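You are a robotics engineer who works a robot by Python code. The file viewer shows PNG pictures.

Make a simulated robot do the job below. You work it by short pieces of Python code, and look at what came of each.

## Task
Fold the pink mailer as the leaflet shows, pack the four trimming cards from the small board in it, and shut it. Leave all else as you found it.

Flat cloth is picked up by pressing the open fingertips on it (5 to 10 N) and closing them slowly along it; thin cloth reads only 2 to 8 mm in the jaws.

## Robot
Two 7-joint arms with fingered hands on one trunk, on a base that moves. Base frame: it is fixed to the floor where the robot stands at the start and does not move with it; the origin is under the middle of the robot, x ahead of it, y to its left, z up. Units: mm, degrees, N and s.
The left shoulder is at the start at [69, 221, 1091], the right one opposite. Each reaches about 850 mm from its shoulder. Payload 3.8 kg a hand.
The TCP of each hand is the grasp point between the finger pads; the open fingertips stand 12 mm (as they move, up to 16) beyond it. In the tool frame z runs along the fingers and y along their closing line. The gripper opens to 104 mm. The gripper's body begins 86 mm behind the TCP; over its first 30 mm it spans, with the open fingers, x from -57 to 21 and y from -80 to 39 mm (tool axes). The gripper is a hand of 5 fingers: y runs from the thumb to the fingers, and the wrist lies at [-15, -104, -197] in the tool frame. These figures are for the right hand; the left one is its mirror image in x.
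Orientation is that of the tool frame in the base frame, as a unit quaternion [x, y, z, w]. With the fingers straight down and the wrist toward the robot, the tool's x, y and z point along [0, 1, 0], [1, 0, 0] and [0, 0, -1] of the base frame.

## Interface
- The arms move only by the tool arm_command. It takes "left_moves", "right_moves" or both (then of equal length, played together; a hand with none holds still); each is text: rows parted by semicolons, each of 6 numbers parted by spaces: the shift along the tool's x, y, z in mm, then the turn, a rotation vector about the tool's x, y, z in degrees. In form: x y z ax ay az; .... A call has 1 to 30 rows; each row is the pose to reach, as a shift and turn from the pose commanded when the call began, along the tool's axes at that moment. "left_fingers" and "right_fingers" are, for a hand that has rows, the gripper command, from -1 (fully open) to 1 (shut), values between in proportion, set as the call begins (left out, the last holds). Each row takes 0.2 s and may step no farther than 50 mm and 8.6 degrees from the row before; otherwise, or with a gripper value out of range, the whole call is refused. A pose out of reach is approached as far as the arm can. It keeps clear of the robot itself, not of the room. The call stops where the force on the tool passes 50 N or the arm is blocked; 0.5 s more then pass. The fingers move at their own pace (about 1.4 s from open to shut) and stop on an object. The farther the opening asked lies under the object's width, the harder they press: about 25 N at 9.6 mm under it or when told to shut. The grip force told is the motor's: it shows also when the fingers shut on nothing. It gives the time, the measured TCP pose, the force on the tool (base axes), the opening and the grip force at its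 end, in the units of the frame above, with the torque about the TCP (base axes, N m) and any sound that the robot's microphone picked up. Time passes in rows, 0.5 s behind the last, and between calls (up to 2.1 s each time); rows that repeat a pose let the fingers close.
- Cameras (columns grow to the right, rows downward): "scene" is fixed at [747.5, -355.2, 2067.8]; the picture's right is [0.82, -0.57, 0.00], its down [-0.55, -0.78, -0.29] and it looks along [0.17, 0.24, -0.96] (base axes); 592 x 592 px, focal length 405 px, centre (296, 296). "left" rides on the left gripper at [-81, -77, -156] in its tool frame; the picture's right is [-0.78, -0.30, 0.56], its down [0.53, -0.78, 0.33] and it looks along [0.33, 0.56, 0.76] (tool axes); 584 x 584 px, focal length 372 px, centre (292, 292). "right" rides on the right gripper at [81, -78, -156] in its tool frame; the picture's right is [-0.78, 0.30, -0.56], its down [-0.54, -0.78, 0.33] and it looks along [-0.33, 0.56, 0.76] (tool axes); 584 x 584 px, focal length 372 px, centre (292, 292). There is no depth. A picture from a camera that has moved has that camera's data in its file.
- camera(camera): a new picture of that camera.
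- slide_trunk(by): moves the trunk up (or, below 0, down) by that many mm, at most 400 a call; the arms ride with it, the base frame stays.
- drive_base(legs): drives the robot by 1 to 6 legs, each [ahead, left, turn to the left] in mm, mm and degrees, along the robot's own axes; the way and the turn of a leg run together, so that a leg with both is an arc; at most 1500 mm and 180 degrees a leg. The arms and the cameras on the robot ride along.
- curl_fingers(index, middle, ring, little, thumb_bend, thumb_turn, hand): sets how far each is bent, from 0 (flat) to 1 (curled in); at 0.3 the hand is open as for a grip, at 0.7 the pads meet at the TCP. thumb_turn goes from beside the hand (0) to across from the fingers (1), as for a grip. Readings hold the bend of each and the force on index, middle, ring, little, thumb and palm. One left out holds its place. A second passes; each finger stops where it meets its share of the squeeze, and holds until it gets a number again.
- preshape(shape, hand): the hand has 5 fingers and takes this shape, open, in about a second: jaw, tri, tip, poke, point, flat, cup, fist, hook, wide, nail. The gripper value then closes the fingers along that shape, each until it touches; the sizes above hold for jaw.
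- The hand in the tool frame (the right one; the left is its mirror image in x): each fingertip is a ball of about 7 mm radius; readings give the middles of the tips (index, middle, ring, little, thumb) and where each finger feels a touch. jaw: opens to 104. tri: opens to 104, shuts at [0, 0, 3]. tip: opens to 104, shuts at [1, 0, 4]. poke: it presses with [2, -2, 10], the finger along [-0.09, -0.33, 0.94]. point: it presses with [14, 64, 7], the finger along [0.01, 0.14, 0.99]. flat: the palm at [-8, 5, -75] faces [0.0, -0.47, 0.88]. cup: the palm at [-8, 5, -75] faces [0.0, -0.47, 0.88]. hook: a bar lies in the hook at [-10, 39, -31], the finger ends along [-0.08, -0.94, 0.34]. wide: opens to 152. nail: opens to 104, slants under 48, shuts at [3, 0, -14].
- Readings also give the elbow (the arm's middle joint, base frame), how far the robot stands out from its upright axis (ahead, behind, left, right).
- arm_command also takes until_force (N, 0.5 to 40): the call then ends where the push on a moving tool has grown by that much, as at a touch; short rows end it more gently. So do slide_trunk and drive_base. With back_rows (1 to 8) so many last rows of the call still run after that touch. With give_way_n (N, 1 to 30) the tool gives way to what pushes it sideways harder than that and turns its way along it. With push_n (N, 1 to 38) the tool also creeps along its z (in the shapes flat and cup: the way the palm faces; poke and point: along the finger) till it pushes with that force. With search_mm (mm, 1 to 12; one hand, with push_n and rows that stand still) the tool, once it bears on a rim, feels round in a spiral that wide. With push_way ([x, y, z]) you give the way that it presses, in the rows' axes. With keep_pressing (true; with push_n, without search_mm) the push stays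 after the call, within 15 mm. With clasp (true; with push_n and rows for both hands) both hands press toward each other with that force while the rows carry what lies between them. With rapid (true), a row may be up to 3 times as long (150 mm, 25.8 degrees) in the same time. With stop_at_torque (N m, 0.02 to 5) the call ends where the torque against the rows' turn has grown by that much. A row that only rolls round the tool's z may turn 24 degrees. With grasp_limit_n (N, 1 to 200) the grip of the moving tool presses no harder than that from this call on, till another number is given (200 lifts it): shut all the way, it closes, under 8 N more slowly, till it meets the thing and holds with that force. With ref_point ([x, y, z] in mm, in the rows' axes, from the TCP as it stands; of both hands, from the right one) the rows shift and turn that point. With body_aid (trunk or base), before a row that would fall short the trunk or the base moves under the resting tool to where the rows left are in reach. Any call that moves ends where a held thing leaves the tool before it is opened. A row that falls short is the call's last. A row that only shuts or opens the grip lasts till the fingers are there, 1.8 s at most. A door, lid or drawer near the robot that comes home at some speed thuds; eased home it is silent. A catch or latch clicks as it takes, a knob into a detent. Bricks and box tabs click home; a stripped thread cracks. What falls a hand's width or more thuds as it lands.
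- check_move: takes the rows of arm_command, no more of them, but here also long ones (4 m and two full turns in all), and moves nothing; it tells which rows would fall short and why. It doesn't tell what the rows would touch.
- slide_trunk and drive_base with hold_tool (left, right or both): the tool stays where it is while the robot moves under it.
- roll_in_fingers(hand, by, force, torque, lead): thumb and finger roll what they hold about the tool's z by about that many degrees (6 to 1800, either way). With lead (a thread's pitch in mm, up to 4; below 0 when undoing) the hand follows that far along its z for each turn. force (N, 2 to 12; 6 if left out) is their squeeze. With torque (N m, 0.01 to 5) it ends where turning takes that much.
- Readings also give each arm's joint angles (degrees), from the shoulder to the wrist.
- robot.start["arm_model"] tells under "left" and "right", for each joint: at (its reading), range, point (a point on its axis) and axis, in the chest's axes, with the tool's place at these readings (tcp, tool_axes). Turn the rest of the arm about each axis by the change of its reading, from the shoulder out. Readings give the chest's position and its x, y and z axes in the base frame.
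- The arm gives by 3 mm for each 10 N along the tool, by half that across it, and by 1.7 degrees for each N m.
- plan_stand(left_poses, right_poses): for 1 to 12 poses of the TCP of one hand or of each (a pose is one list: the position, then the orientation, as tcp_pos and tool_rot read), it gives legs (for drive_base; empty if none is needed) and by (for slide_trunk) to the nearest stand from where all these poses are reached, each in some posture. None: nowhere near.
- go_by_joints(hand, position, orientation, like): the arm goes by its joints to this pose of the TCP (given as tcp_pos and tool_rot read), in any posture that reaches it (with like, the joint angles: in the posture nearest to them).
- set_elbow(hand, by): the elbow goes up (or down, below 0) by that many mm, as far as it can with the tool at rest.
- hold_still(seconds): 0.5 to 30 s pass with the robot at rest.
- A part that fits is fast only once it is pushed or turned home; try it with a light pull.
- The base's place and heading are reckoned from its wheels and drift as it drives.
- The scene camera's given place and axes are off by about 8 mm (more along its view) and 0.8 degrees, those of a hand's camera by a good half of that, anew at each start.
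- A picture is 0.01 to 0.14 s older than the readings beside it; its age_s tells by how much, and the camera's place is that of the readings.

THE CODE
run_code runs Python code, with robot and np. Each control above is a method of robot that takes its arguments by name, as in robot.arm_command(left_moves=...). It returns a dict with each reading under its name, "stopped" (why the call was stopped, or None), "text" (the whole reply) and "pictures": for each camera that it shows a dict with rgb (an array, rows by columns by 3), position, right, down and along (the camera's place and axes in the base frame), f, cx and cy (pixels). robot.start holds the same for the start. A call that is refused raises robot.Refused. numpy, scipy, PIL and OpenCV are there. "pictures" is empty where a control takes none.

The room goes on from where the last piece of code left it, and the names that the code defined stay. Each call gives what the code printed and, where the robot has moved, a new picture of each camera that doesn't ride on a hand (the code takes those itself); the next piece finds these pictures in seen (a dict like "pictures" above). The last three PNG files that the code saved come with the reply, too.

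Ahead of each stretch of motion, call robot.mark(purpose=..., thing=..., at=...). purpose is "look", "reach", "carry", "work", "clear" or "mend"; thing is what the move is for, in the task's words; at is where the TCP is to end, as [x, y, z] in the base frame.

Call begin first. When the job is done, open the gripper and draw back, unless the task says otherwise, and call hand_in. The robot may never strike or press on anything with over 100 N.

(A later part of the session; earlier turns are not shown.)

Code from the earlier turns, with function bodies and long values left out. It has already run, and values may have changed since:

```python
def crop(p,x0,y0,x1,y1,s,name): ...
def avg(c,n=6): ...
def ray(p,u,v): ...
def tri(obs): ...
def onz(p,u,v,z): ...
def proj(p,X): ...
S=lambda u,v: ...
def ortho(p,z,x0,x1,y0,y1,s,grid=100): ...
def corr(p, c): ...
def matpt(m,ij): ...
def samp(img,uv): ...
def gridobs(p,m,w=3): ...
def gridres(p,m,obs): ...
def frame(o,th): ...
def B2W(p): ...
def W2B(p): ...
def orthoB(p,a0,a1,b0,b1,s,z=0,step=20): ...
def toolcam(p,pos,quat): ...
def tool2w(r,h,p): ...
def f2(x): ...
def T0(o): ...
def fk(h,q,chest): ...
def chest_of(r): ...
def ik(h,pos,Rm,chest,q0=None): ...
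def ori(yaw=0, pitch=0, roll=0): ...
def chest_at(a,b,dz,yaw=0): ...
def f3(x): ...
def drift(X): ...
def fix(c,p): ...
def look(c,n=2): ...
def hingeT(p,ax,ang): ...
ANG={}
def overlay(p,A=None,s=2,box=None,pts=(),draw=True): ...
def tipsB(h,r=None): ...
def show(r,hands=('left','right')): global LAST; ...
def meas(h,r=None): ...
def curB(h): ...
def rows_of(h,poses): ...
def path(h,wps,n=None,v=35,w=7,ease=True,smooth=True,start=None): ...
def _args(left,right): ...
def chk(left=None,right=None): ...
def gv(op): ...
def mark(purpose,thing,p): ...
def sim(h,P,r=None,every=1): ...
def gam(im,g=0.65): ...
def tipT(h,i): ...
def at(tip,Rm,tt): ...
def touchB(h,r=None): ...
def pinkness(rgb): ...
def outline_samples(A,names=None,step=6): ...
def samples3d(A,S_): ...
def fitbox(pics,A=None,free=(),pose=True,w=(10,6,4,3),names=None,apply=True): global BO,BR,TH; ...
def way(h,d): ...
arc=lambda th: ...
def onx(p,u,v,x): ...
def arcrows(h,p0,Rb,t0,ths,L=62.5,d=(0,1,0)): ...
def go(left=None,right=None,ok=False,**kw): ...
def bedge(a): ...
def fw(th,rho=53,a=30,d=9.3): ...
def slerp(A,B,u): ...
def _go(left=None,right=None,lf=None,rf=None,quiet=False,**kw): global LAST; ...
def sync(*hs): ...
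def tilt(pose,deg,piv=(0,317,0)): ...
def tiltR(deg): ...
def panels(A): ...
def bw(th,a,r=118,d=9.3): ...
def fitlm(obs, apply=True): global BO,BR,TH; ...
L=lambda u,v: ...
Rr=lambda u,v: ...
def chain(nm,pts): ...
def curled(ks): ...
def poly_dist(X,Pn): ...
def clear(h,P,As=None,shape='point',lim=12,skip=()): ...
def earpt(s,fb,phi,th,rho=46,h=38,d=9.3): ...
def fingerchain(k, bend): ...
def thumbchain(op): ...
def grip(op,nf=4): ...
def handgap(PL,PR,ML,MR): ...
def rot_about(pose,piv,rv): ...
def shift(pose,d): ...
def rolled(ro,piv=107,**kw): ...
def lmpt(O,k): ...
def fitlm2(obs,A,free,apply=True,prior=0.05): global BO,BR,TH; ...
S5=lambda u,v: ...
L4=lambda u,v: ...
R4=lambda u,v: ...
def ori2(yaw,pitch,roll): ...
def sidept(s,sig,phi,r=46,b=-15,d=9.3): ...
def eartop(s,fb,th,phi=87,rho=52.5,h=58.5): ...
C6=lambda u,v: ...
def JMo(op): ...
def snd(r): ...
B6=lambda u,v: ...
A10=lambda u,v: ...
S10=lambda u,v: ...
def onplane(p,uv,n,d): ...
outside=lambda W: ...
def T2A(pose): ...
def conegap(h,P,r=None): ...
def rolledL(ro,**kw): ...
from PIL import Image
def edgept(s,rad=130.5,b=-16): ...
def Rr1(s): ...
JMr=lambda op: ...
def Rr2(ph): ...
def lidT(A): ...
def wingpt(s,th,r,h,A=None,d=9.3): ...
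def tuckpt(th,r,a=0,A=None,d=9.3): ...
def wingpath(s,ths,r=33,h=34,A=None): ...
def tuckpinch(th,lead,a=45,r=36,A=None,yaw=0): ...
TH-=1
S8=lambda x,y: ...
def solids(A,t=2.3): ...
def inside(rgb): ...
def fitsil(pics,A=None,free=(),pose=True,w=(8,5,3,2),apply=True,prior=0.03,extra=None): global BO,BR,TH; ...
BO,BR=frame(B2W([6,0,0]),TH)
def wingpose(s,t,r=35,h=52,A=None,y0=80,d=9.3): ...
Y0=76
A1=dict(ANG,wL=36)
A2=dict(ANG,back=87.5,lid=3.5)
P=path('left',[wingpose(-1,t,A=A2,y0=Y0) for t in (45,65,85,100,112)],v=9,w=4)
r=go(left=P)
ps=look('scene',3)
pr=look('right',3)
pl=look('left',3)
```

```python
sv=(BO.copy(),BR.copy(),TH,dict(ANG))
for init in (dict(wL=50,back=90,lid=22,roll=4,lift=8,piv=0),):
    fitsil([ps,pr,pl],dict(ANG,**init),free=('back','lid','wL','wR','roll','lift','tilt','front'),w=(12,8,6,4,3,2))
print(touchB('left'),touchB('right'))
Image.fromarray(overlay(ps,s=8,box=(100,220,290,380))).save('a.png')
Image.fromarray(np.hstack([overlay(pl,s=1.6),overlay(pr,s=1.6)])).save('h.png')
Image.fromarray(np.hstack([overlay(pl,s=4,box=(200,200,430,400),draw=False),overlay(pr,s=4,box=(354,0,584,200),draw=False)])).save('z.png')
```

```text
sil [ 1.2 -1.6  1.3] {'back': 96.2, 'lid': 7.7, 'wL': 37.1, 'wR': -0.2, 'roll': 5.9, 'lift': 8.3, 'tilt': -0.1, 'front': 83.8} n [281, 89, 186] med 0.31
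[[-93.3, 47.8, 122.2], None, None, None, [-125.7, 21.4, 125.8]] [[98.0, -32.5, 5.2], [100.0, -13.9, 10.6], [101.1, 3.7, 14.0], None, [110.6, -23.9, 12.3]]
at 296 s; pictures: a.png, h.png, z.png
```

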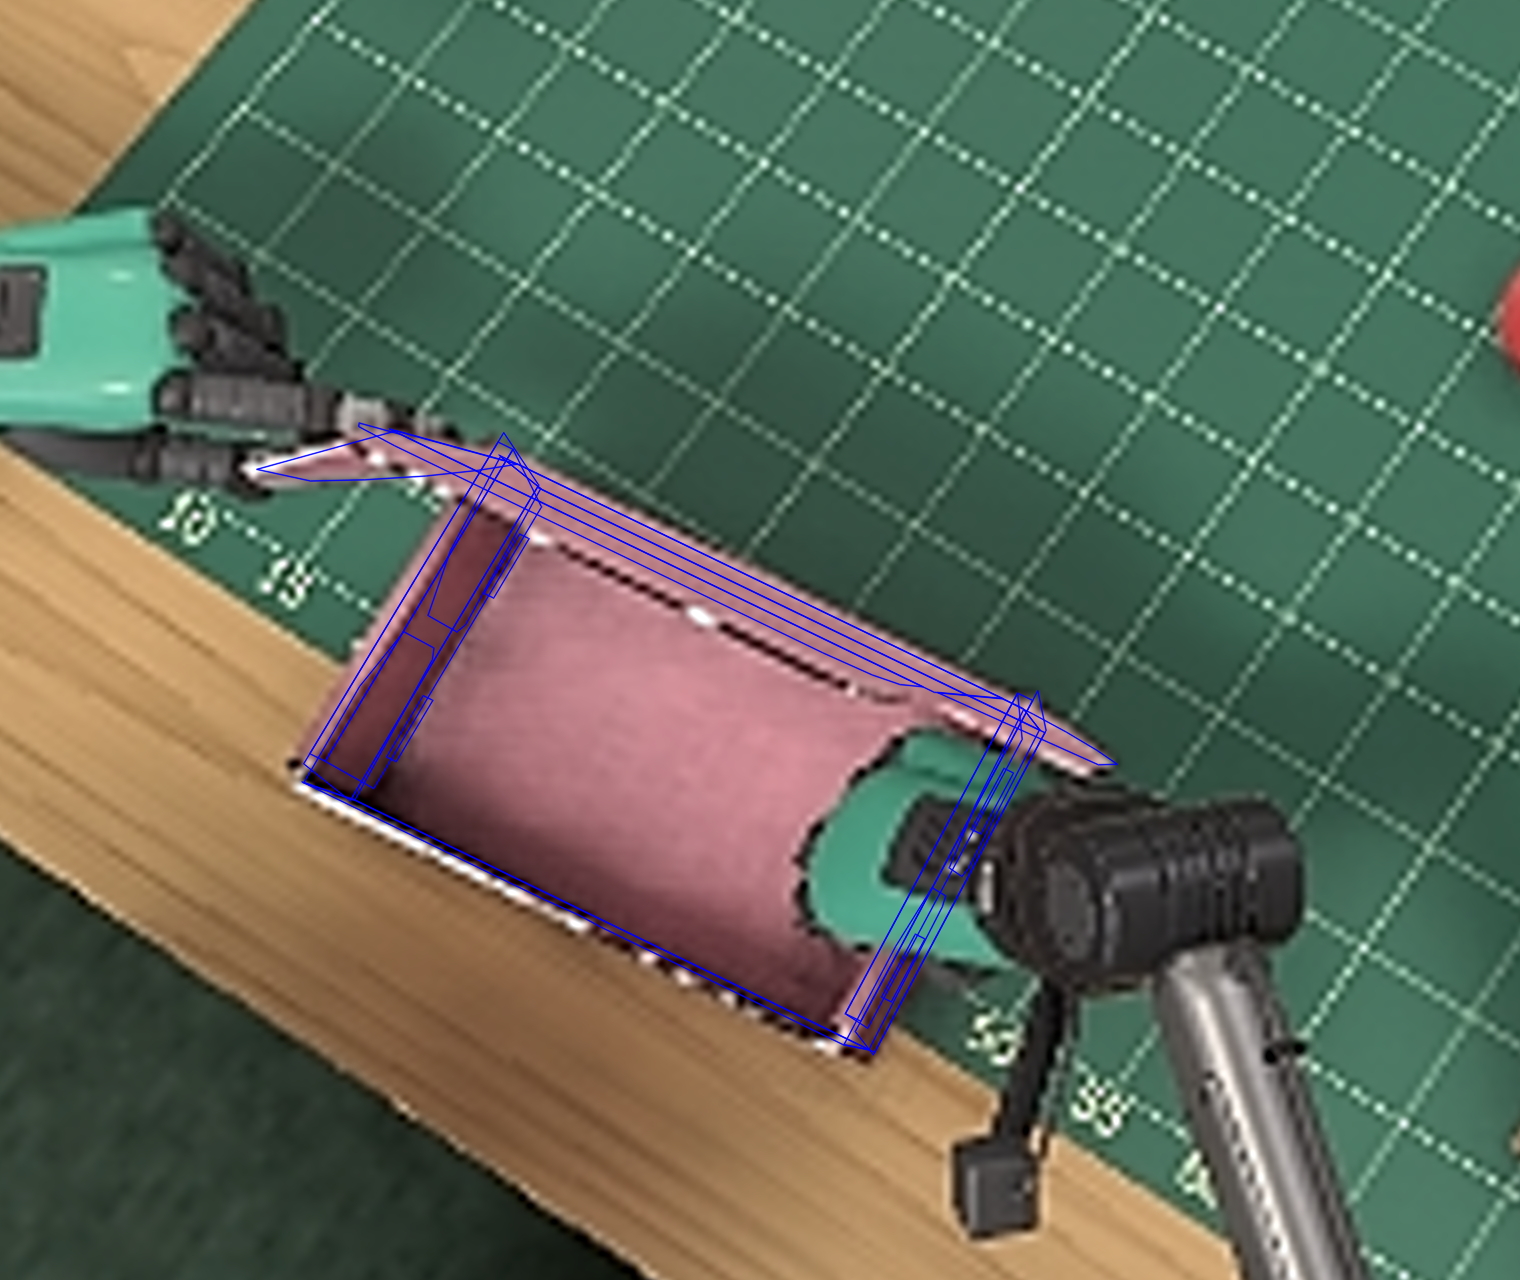

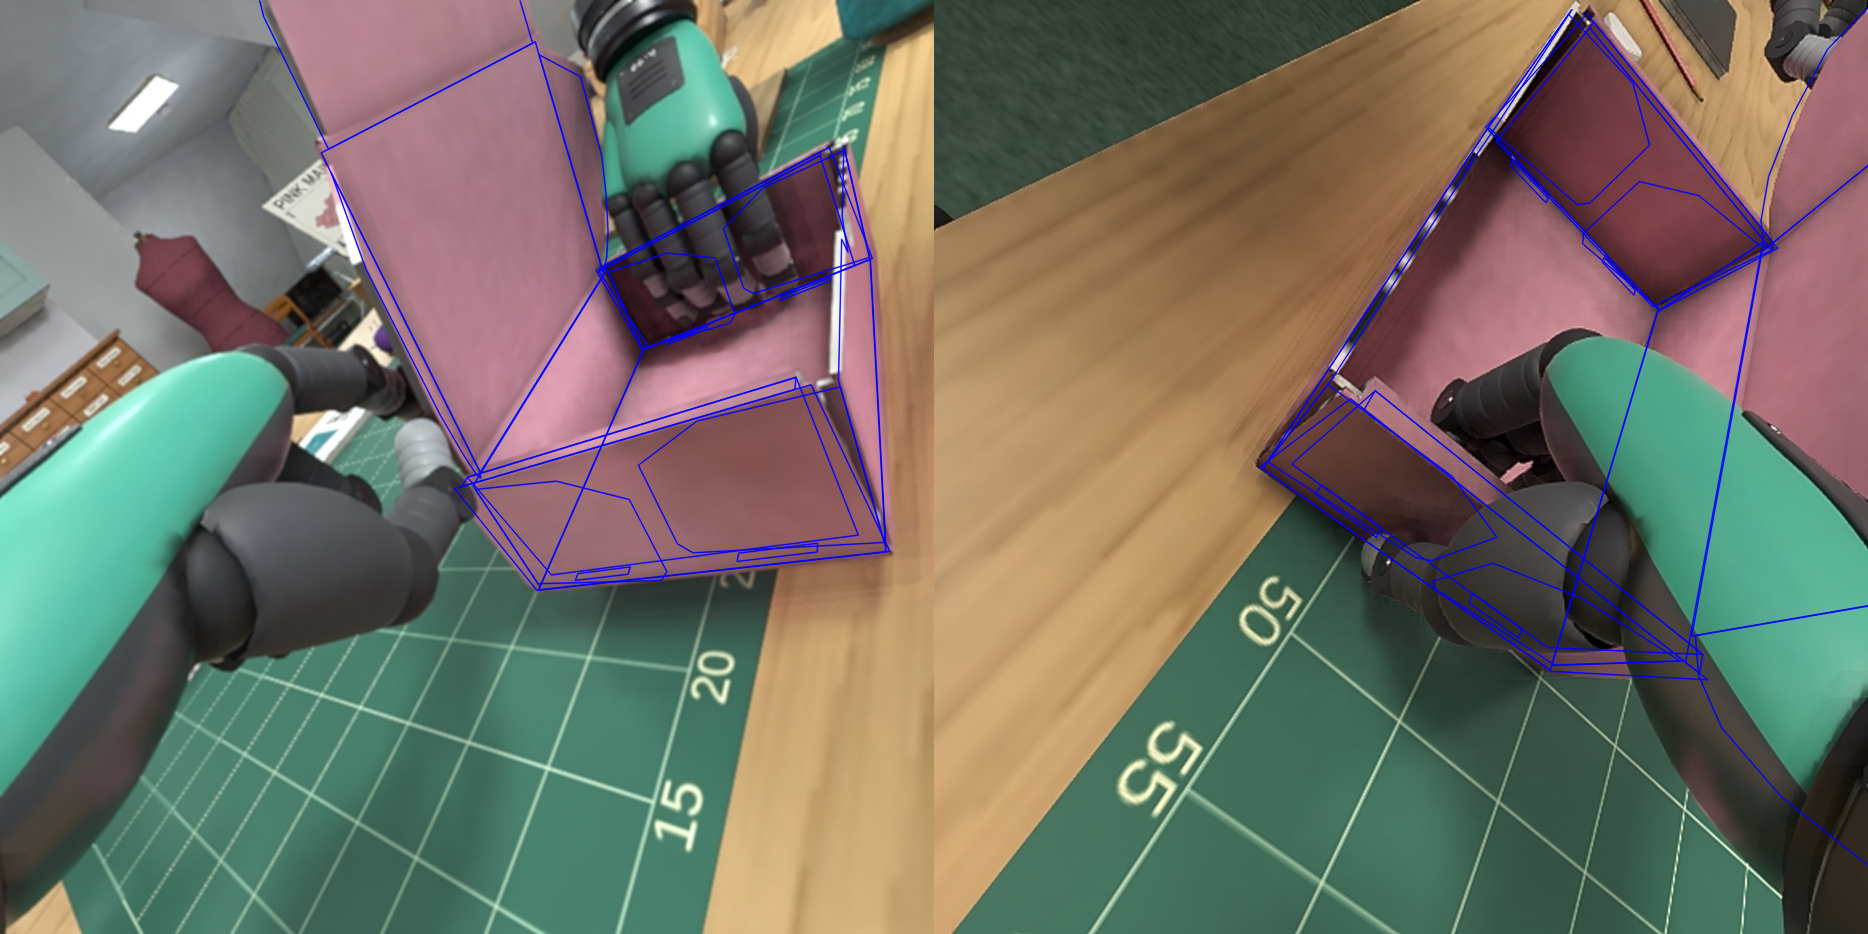

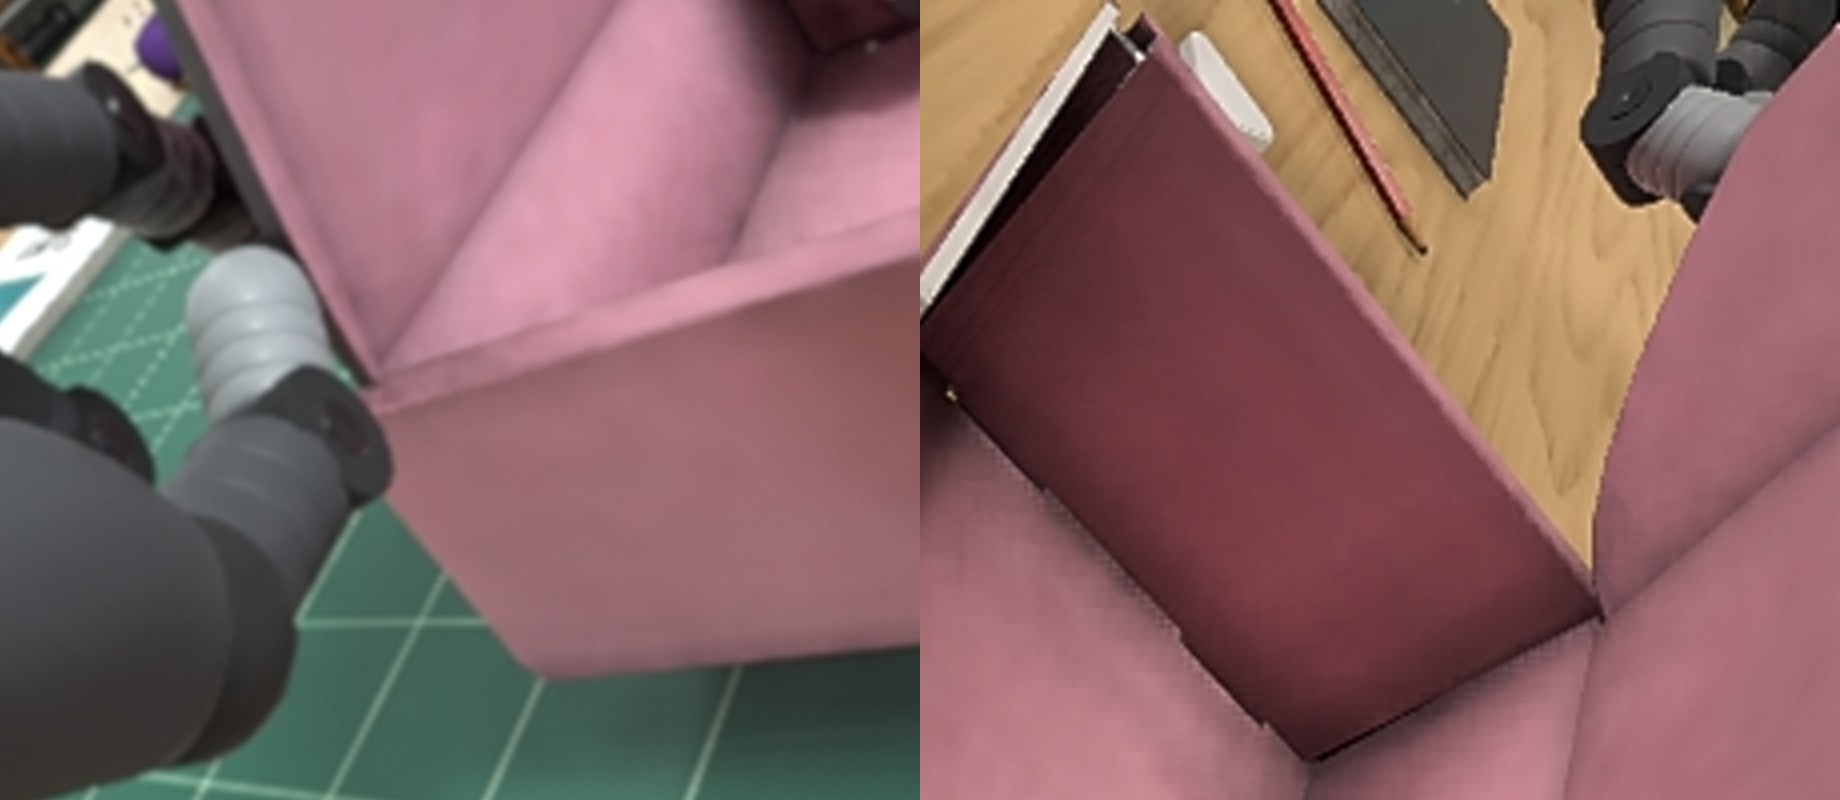

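```python
Ar=dict(ANG,roll=0,lift=0,tilt=0,back=86,lid=2)
P=path('left',[wingpose(-1,t,A=Ar,y0=72) for t in (85,60,35,10,-8)],v=10,w=4);print(len(P));chk(left=P)
mark('mend','left lid wing of the pink mailer',P[-1][0])
r=go(left=P);show(r);print(snd(r),touchB('left'),touchB('right'),tipsB('left')[0])
ps=look('scene',3);pr=look('right',3);pl=look('left',3)
fitsil([ps,pr,pl],dict(Ar,wL=18,back=89,lid=3),free=('back','lid','wL','wR','front','roll','lift'),w=(10,6,4,3,2))
print(touchB('right'))
Image.fromarray(overlay(ps,s=8,box=(100,220,290,380))).save('a.png')
Image.fromarray(np.hstack([overlay(pl,s=1.6),overlay(pr,s=1.6)])).save('h.png')
```

```text
10
check: every row is in reach
left fingertips at the last pose, as now bent (base frame): [[700.0, 240.0, 999.0], [646.0, 317.0, 1001.0], [652.0, 331.0, 1004.0], [658.0, 342.0, 1008.0], [662.0, 263.0, 998.0]]
t 298.6 stopped: None
  > left joints allow a turn about the tool's z of: [40.0, -50.0]
  > right_touch: [[7.5, 19.5, 4.8], [-10.7, 17.4, 3.3], [-26.7, 16.6, 0.2], -, [0.0, 8.0, 0.8]]
 left: tcp [-184.    87.1   76.4] ypr [-72.6  35.8   0.2] F [0.5 0.1 1.1] open 0.0 ff [0.1, 0.1, 0.0, 0.0, 0.0, 0.0] elbow [-362. -291.  189.] q [ 43.  30. -27.  61. 111. -74. -83.]
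t 298.6 stopped: None
  > left joints allow a turn about the tool's z of: [40.0, -50.0]
  > right_touch: [[7.5, 19.5, 4.8], [-10.7, 17.4, 3.3], [-26.7, 16.6, 0.2], -, [0.0, 8.0, 0.8]]
 left: tcp [-184.    87.1   76.4] ypr [-72.6  35.8   0.2] F [0.5 0.1 1.1] open 0.0 ff [0.1, 0.1, 0.0, 0.0, 0.0, 0.0] elbow [-362. -291.  189.] q [ 43.  30. -27.  61. 111. -74. -83.]
 right: tcp [115.4 -23.7  11.6] ypr [93.8 -0.5  0. ] F [-1.1 -3.1 17.4] open 14.2 ff [18.7, 5.6, 5.5, 0.0, 21.2, 0.1] elbow [ 431. -251.  224.] q [ 41.  52. -51. 101.  89. -67. -55.]
[] None [[96.5, -32.5, 6.6], [97.4, -14.2, 8.2], [97.1, 1.8, 11.3], None, [107.4, -24.2, 10.7]] [-132.47   88.92  112.71]
sil [-2.1 -8.6  3.8] {'back': 94.6, 'lid': 1.8, 'wL': 13.7, 'wR': 4.0, 'front': 84.1, 'roll': -2.0, 'lift': 0.3} n [252, 118, 69] med 0.47
[[96.8, -30.4, 6.6], [98.9, -12.2, 8.2], [99.7, 3.8, 11.3], None, [108.3, -22.9, 10.7]]
at 299 s; pictures: scene, a.png, h.png
```

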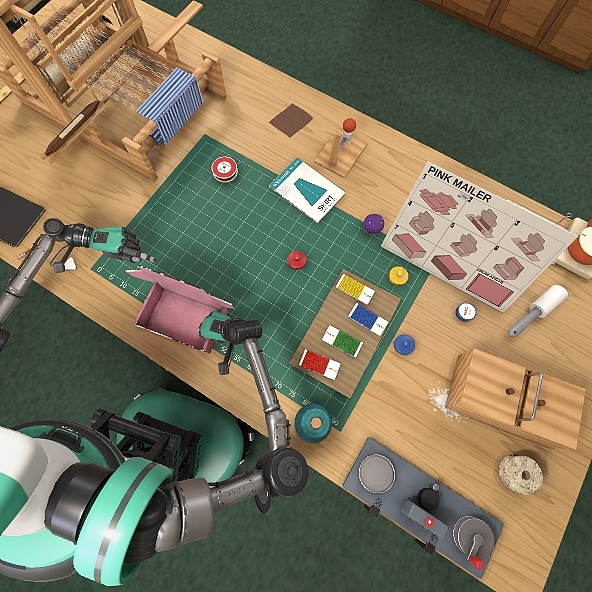

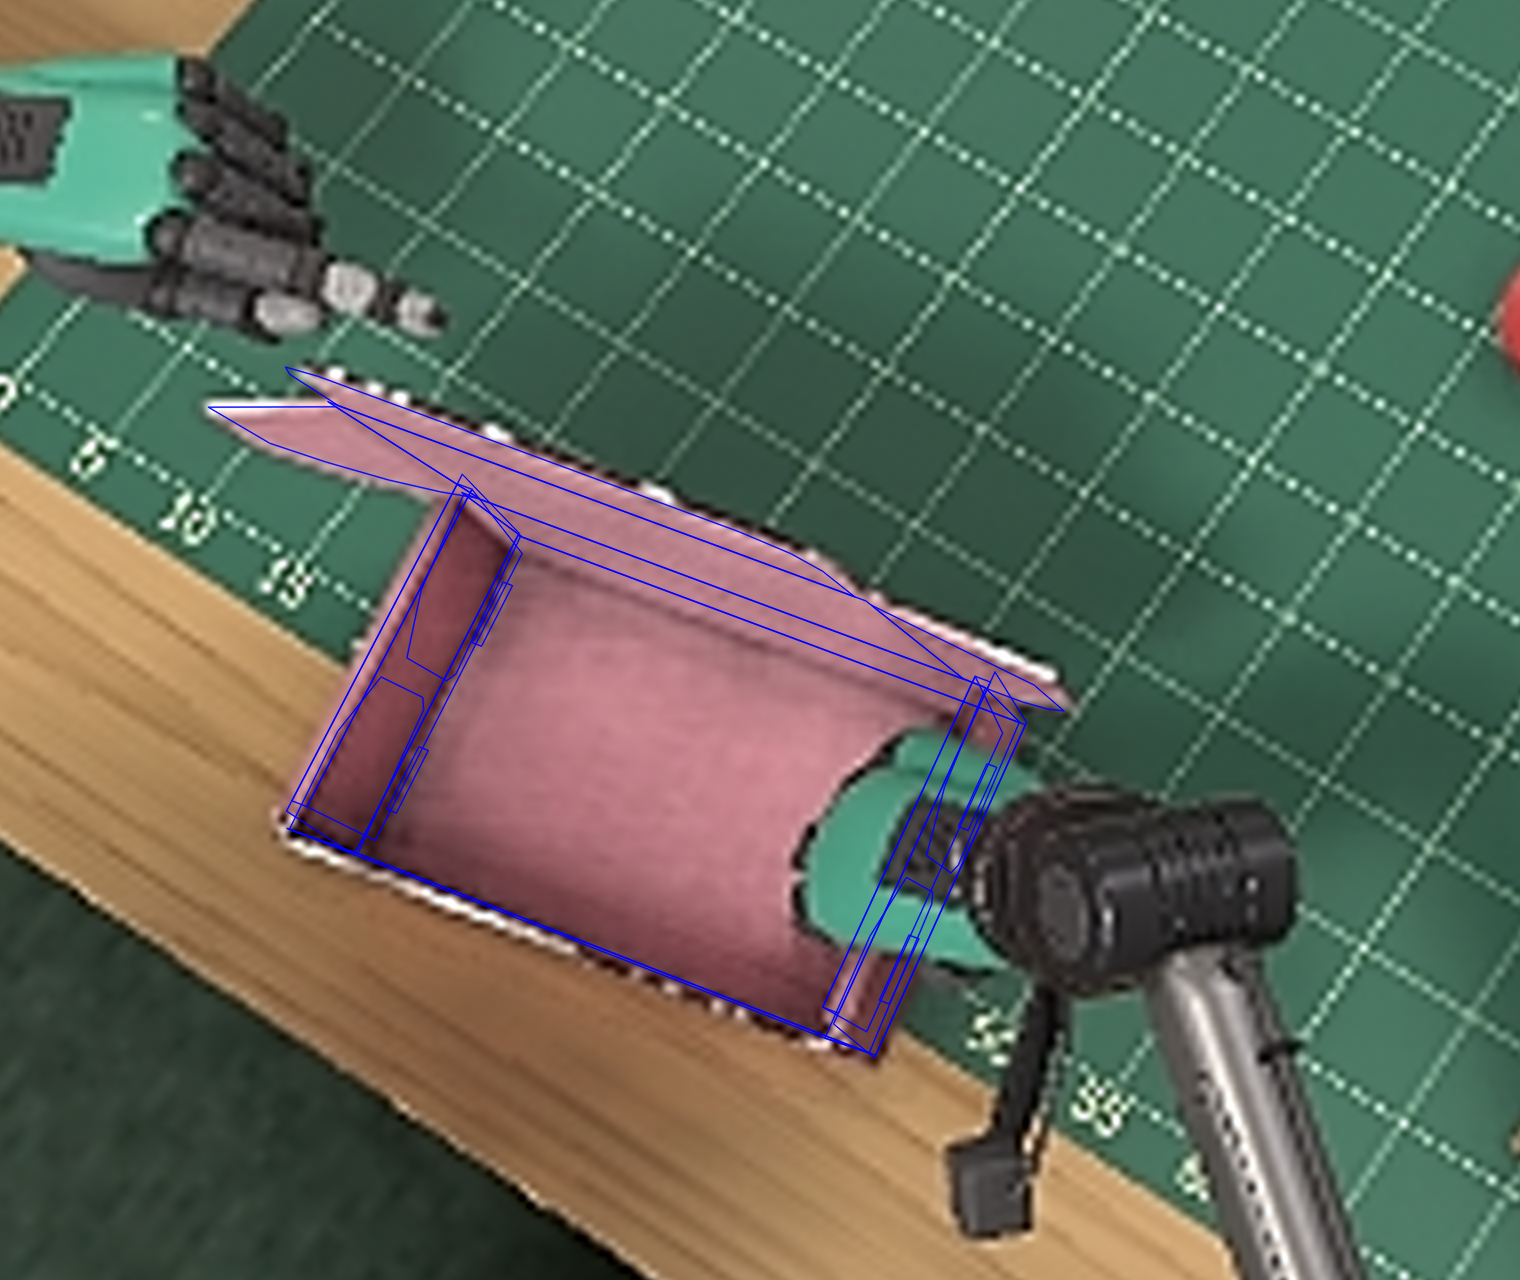

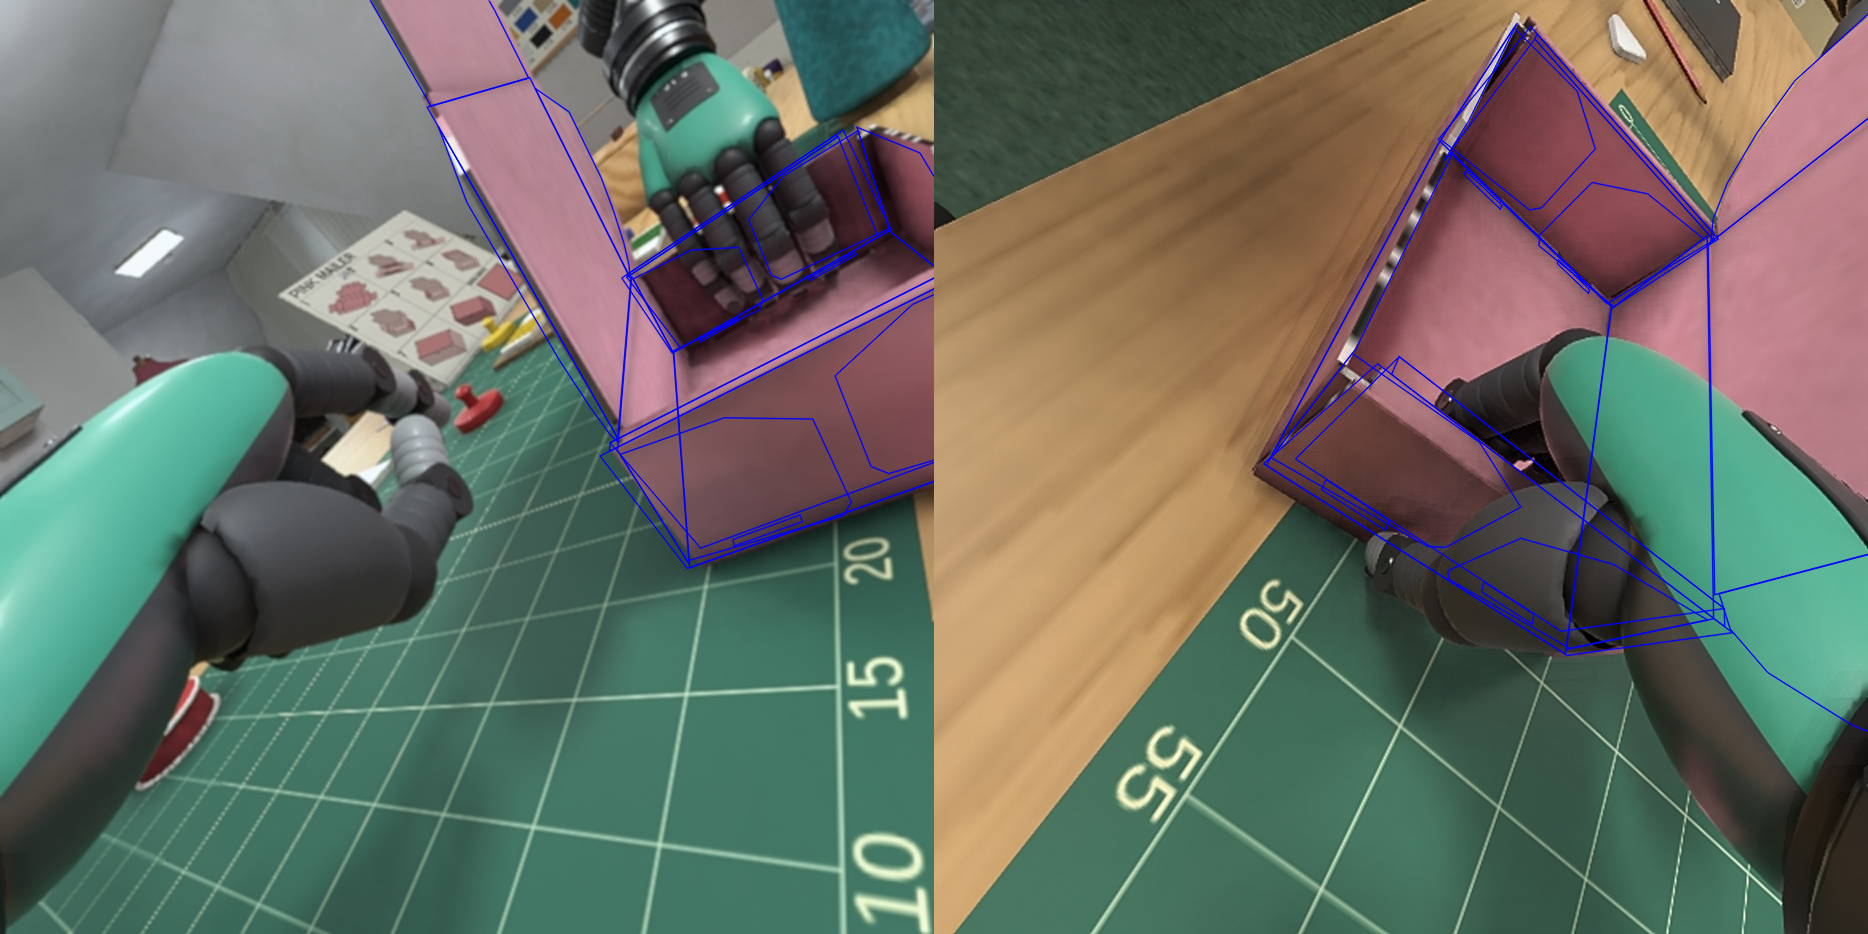

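```python
fitsil([ps,pr,pl],dict(ANG,roll=0,lift=0),free=('back','lid','wL','wR','front'),w=(4,3,2))
print(touchB('right'),TH,[round(bedge(a)) for a in (-107,107)])
Ab=dict(ANG,back=86,lid=-1)
for ro in (0,-8,8):
    Rb=ori(92,-5,ro);print(ro,Rb[:,2].round(2))
Rb=ori(92,-5,8)
for bb in (10,16,22):
    hold=at((33,bb,7),Rb,JMr(76));print(hold[0].round())
    clear('right',[hold],Ab,grip(76),lim=12)
sim('right',[hold])
Image.fromarray(np.hstack([overlay(pl,s=1.6),overlay(pr,s=1.6)])).save('h.png')
```

```text
sil [-1.   0.   0.3] {'back': 96.7, 'lid': -0.9, 'wL': 13.3, 'wR': 1.8, 'front': 84.6} n [223, 91, 71] med 0.5
[[97.6, -30.9, 6.6], [99.8, -12.7, 8.2], [100.7, 3.3, 11.3], None, [109.1, -23.5, 10.7]] 33.77684658617657 [-135, -178]
0 [ 0.09  0.   -1.  ]
-8 [ 0.08  0.14 -0.99]
8 [ 0.09 -0.14 -0.99]
[77.  2. 19.]
1 [77.  2. 19.] low f1T 1 ['base:f1T 0', 'back:f3 9', 'lid:palm 4', 'efR:th 10', 'ebR:th 7', 'wR:palm -0', 'sR:th 1', 'tR:th 1', 'iR:th 7']
[77.  8. 19.]
1 [77.  8. 19.] low f1T 1 ['base:f1T 0', 'back:f3 3', 'lid:palm -2', 'ebR:th 6', 'wR:palm -6', 'sR:th 1', 'tR:th 1', 'iR:th 7']
[77. 14. 19.]
1 [77. 14. 19.] low f1T 1 ['base:f1T 0', 'back:f3 -3', 'lid:palm -8', 'tuck:palm 12', 'ebR:th 5', 'wR:palm -12', 'sR:th 1', 'tR:th 1', 'iR:th 7']
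1 [77. 14. 19.] 0.0 [ 53.  36. -56.  83.  88. -79. -52.] elbow [ 350. -212.  221.] d 503
at 299 s; pictures: h.png
```

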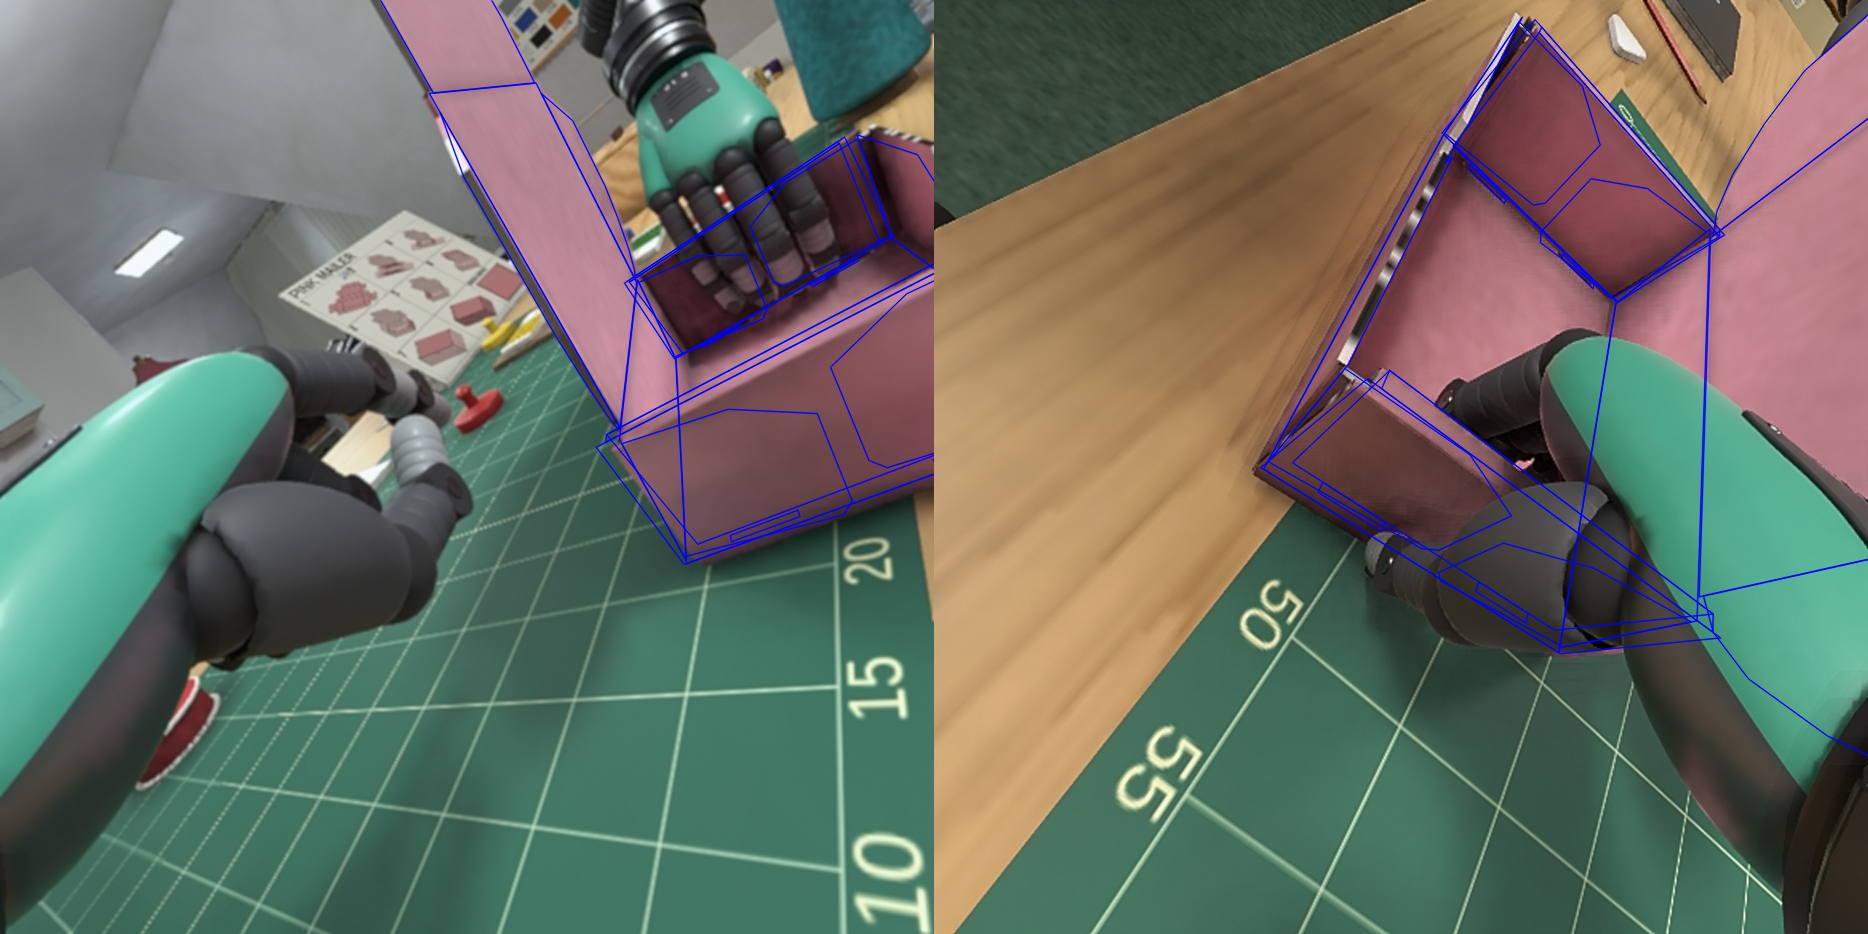

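```python
BO,BR=frame(B2W([0,-1.5,0]),TH);ANG.update(back=94.5,lid=1.2)
print(touchB('right'))
for bb in (12,16):
    tip=np.array([34,bb,7.])
    st=at(tip,ori(80,-5,0),JMr(78));print(st[0].round())
    clear('right',[st],ANG,grip(78),lim=12)
    clear('right',[at(tip,ori(80,-5,ro),JMr(78)) for ro in (8,11)],dict(ANG,back=86,lid=-1),grip(78),lim=12)
sim('right',[st,at(tip,ori(80,-5,11),JMr(78))])
```

```text
[[97.6, -29.4, 6.6], [99.8, -11.2, 8.2], [100.7, 4.8, 11.3], None, [109.1, -22.0, 10.7]]
[77. -7. 18.]
1 [77. -7. 18.] low f0T 1 ['base:f0T 0', 'back:f3 5', 'lid:f3 3', 'efR:th 2', 'wR:palm 9', 'sR:th -2', 'tR:th -2', 'iR:th 4']
1 [77. -6. 19.] low f1T 1 ['base:f1T 0', 'back:f3 7', 'lid:f3 6', 'efR:th 4', 'sR:th -0', 'tR:th -0', 'iR:th 6']
2 [77. -5. 20.] low f2T 1 ['base:f2T 0', 'back:f3 4', 'lid:f3 2', 'efR:th 5', 'wR:palm 8', 'sR:th 0', 'tR:th 0', 'iR:th 6']
[77. -3. 18.]
1 [77. -3. 18.] low f0T 1 ['base:f0T 0', 'back:f3 1', 'lid:f3 -1', 'efR:th 3', 'wR:palm 5', 'sR:th -2', 'tR:th -2', 'iR:th 4']
1 [77. -2. 19.] low f1T 1 ['base:f1T 0', 'back:f3 3', 'lid:f3 2', 'efR:th 5', 'wR:palm 10', 'sR:th -0', 'tR:th -0', 'iR:th 6']
2 [77. -1. 20.] low f2T 1 ['base:f2T 0', 'back:f3 -0', 'lid:f3 -2', 'efR:th 6', 'wR:palm 4', 'sR:th 0', 'tR:th 0', 'iR:th 6']
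1 [77. -3. 18.] 0.0 [ 45.  44. -55. 101.  77. -68. -36.] elbow [ 386. -247.  216.] d 442
2 [77. -1. 20.] 0.0 [ 48.  40. -54.  90.  85. -75. -38.] elbow [ 367. -230.  214.] d 479
at 299 s; pictures: none, as the robot has not moved
```

```python
cR=curB('right');print(cR[0]);tip=np.array([32,14,7.])
mark('mend','floor and lid of the pink mailer',at(tip,ori(80,-5,11),JMr(84))[0])
up=(np.array([112,-21,19.]),ori(89,-2,0))
P=path('right',[up],n=3);P+=[P[-1]]*2
r=go(right=P,rf=gv(84),ok=True)
print(tipsB('right').round(1))
assert r['right_opening']>55
st=at(tip+[0,0,2],ori(80,-5,0),JMr(84))
P=path('right',[shift(st,[8,-3,5]),st],v=14)
r=go(right=P);print(tipsB('right').round(1),touchB('right'))
r=go(right=[shift(st,[0,0,-3]),shift(st,[0,0,-6])]+[shift(st,[0,0,-6])]*2,push_n=20,push_way=way('right',[0,0,-1]))
print(tipsB('right').round(1),touchB('right'))
ps=look('scene',3);pr=look('right',3);pl=look('left',3)
fitsil([ps,pr,pl],free=('back','lid','wL','wR','front'),w=(6,4,3,2))
Image.fromarray(overlay(ps,s=8,box=(100,220,290,380))).save('a.png')
Image.fromarray(np.hstack([overlay(pl,s=1.6),overlay(pr,s=1.6)])).save('h.png')
```

```text
[119.56 -21.26   2.1 ]
t 300.0 stopped: None
  > right joints allow a turn about the tool's z of: [130.0, -140.0]
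  > left_mean force: [0.1, 0.17, 0.15]
  > right_mean force: [-0.16, 0.52, -0.1]
 right: tcp [112.1 -20.6  19.6] ypr [89.2 -1.7 -0.1] F [ 0.4 -0.5  0.2] open 88.5 ff [0.0, 0.0, 0.0, 0.0, 0.0, 0.0] elbow [ 413. -265.  226.] q [ 42.  51. -52. 102.  88. -68. -52.]
[[ 58.2 -25.5  13.4]
 [ 56.5  -8.7  14. ]
 [ 60.1   7.5  18.7]
 [ 56.   24.   37.4]
 [158.9 -21.   17.8]]
t 301.3 stopped: None
  > right joints allow a turn about the tool's z of: [120.0, -150.0]
 right: tcp [77.4 -4.6 19.9] ypr [80.4 -4.8  0.2] F [-0.5 -0.4  0.8] open 84.9 ff [0.0, 0.0, 0.0, 0.0, 0.0, 0.1] elbow [ 387. -247.  218.] q [ 45.  45. -55. 102.  78. -68. -36.]
[[ 29.9  -2.7  12.3]
 [ 31.2  14.4  11.9]
 [ 33.5  30.   15.2]
 [ 33.2  46.5  31.1]
 [127.5 -13.4  21. ]] None
t 302.6 stopped: None
  > right joints allow a turn about the tool's z of: [120.0, -150.0]
  > left_mean force: [0.06, -0.16, -0.12]
  > right_mean force: [1.01, -2.92, 19.41]
  > right_touch: [[10.4, 53.7, 10.5], [-9.4, 48.0, 11.2], -, -, -]
 right: tcp [74.7 -4.6 13.5] ypr [80.3 -2.6 -0.3] F [ 4.  -1.  18.9] open 83.7 ff [3.0, 15.7, 0.1, 0.1, 0.0, 0.0] elbow [ 390. -252.  214.] q [ 44.  45. -54. 101.  78. -65. -38.]
[[ 27.   -2.6   7.6]
 [ 30.4  13.9   7.8]
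 [ 30.7  30.   10.9]
 [ 32.1  46.1  25.8]
 [124.9 -13.5  12.7]] [[20.6, -5.9, 0.5], [29.6, 12.6, 0.1], None, None, None]
sil [-3.9  1.7 -0.4] {'back': 93.1, 'lid': 3.5, 'wL': 17.3, 'wR': -0.3, 'front': 84.0} n [243, 102, 103] med 0.52
at 303 s; pictures: scene, a.png, h.png
```

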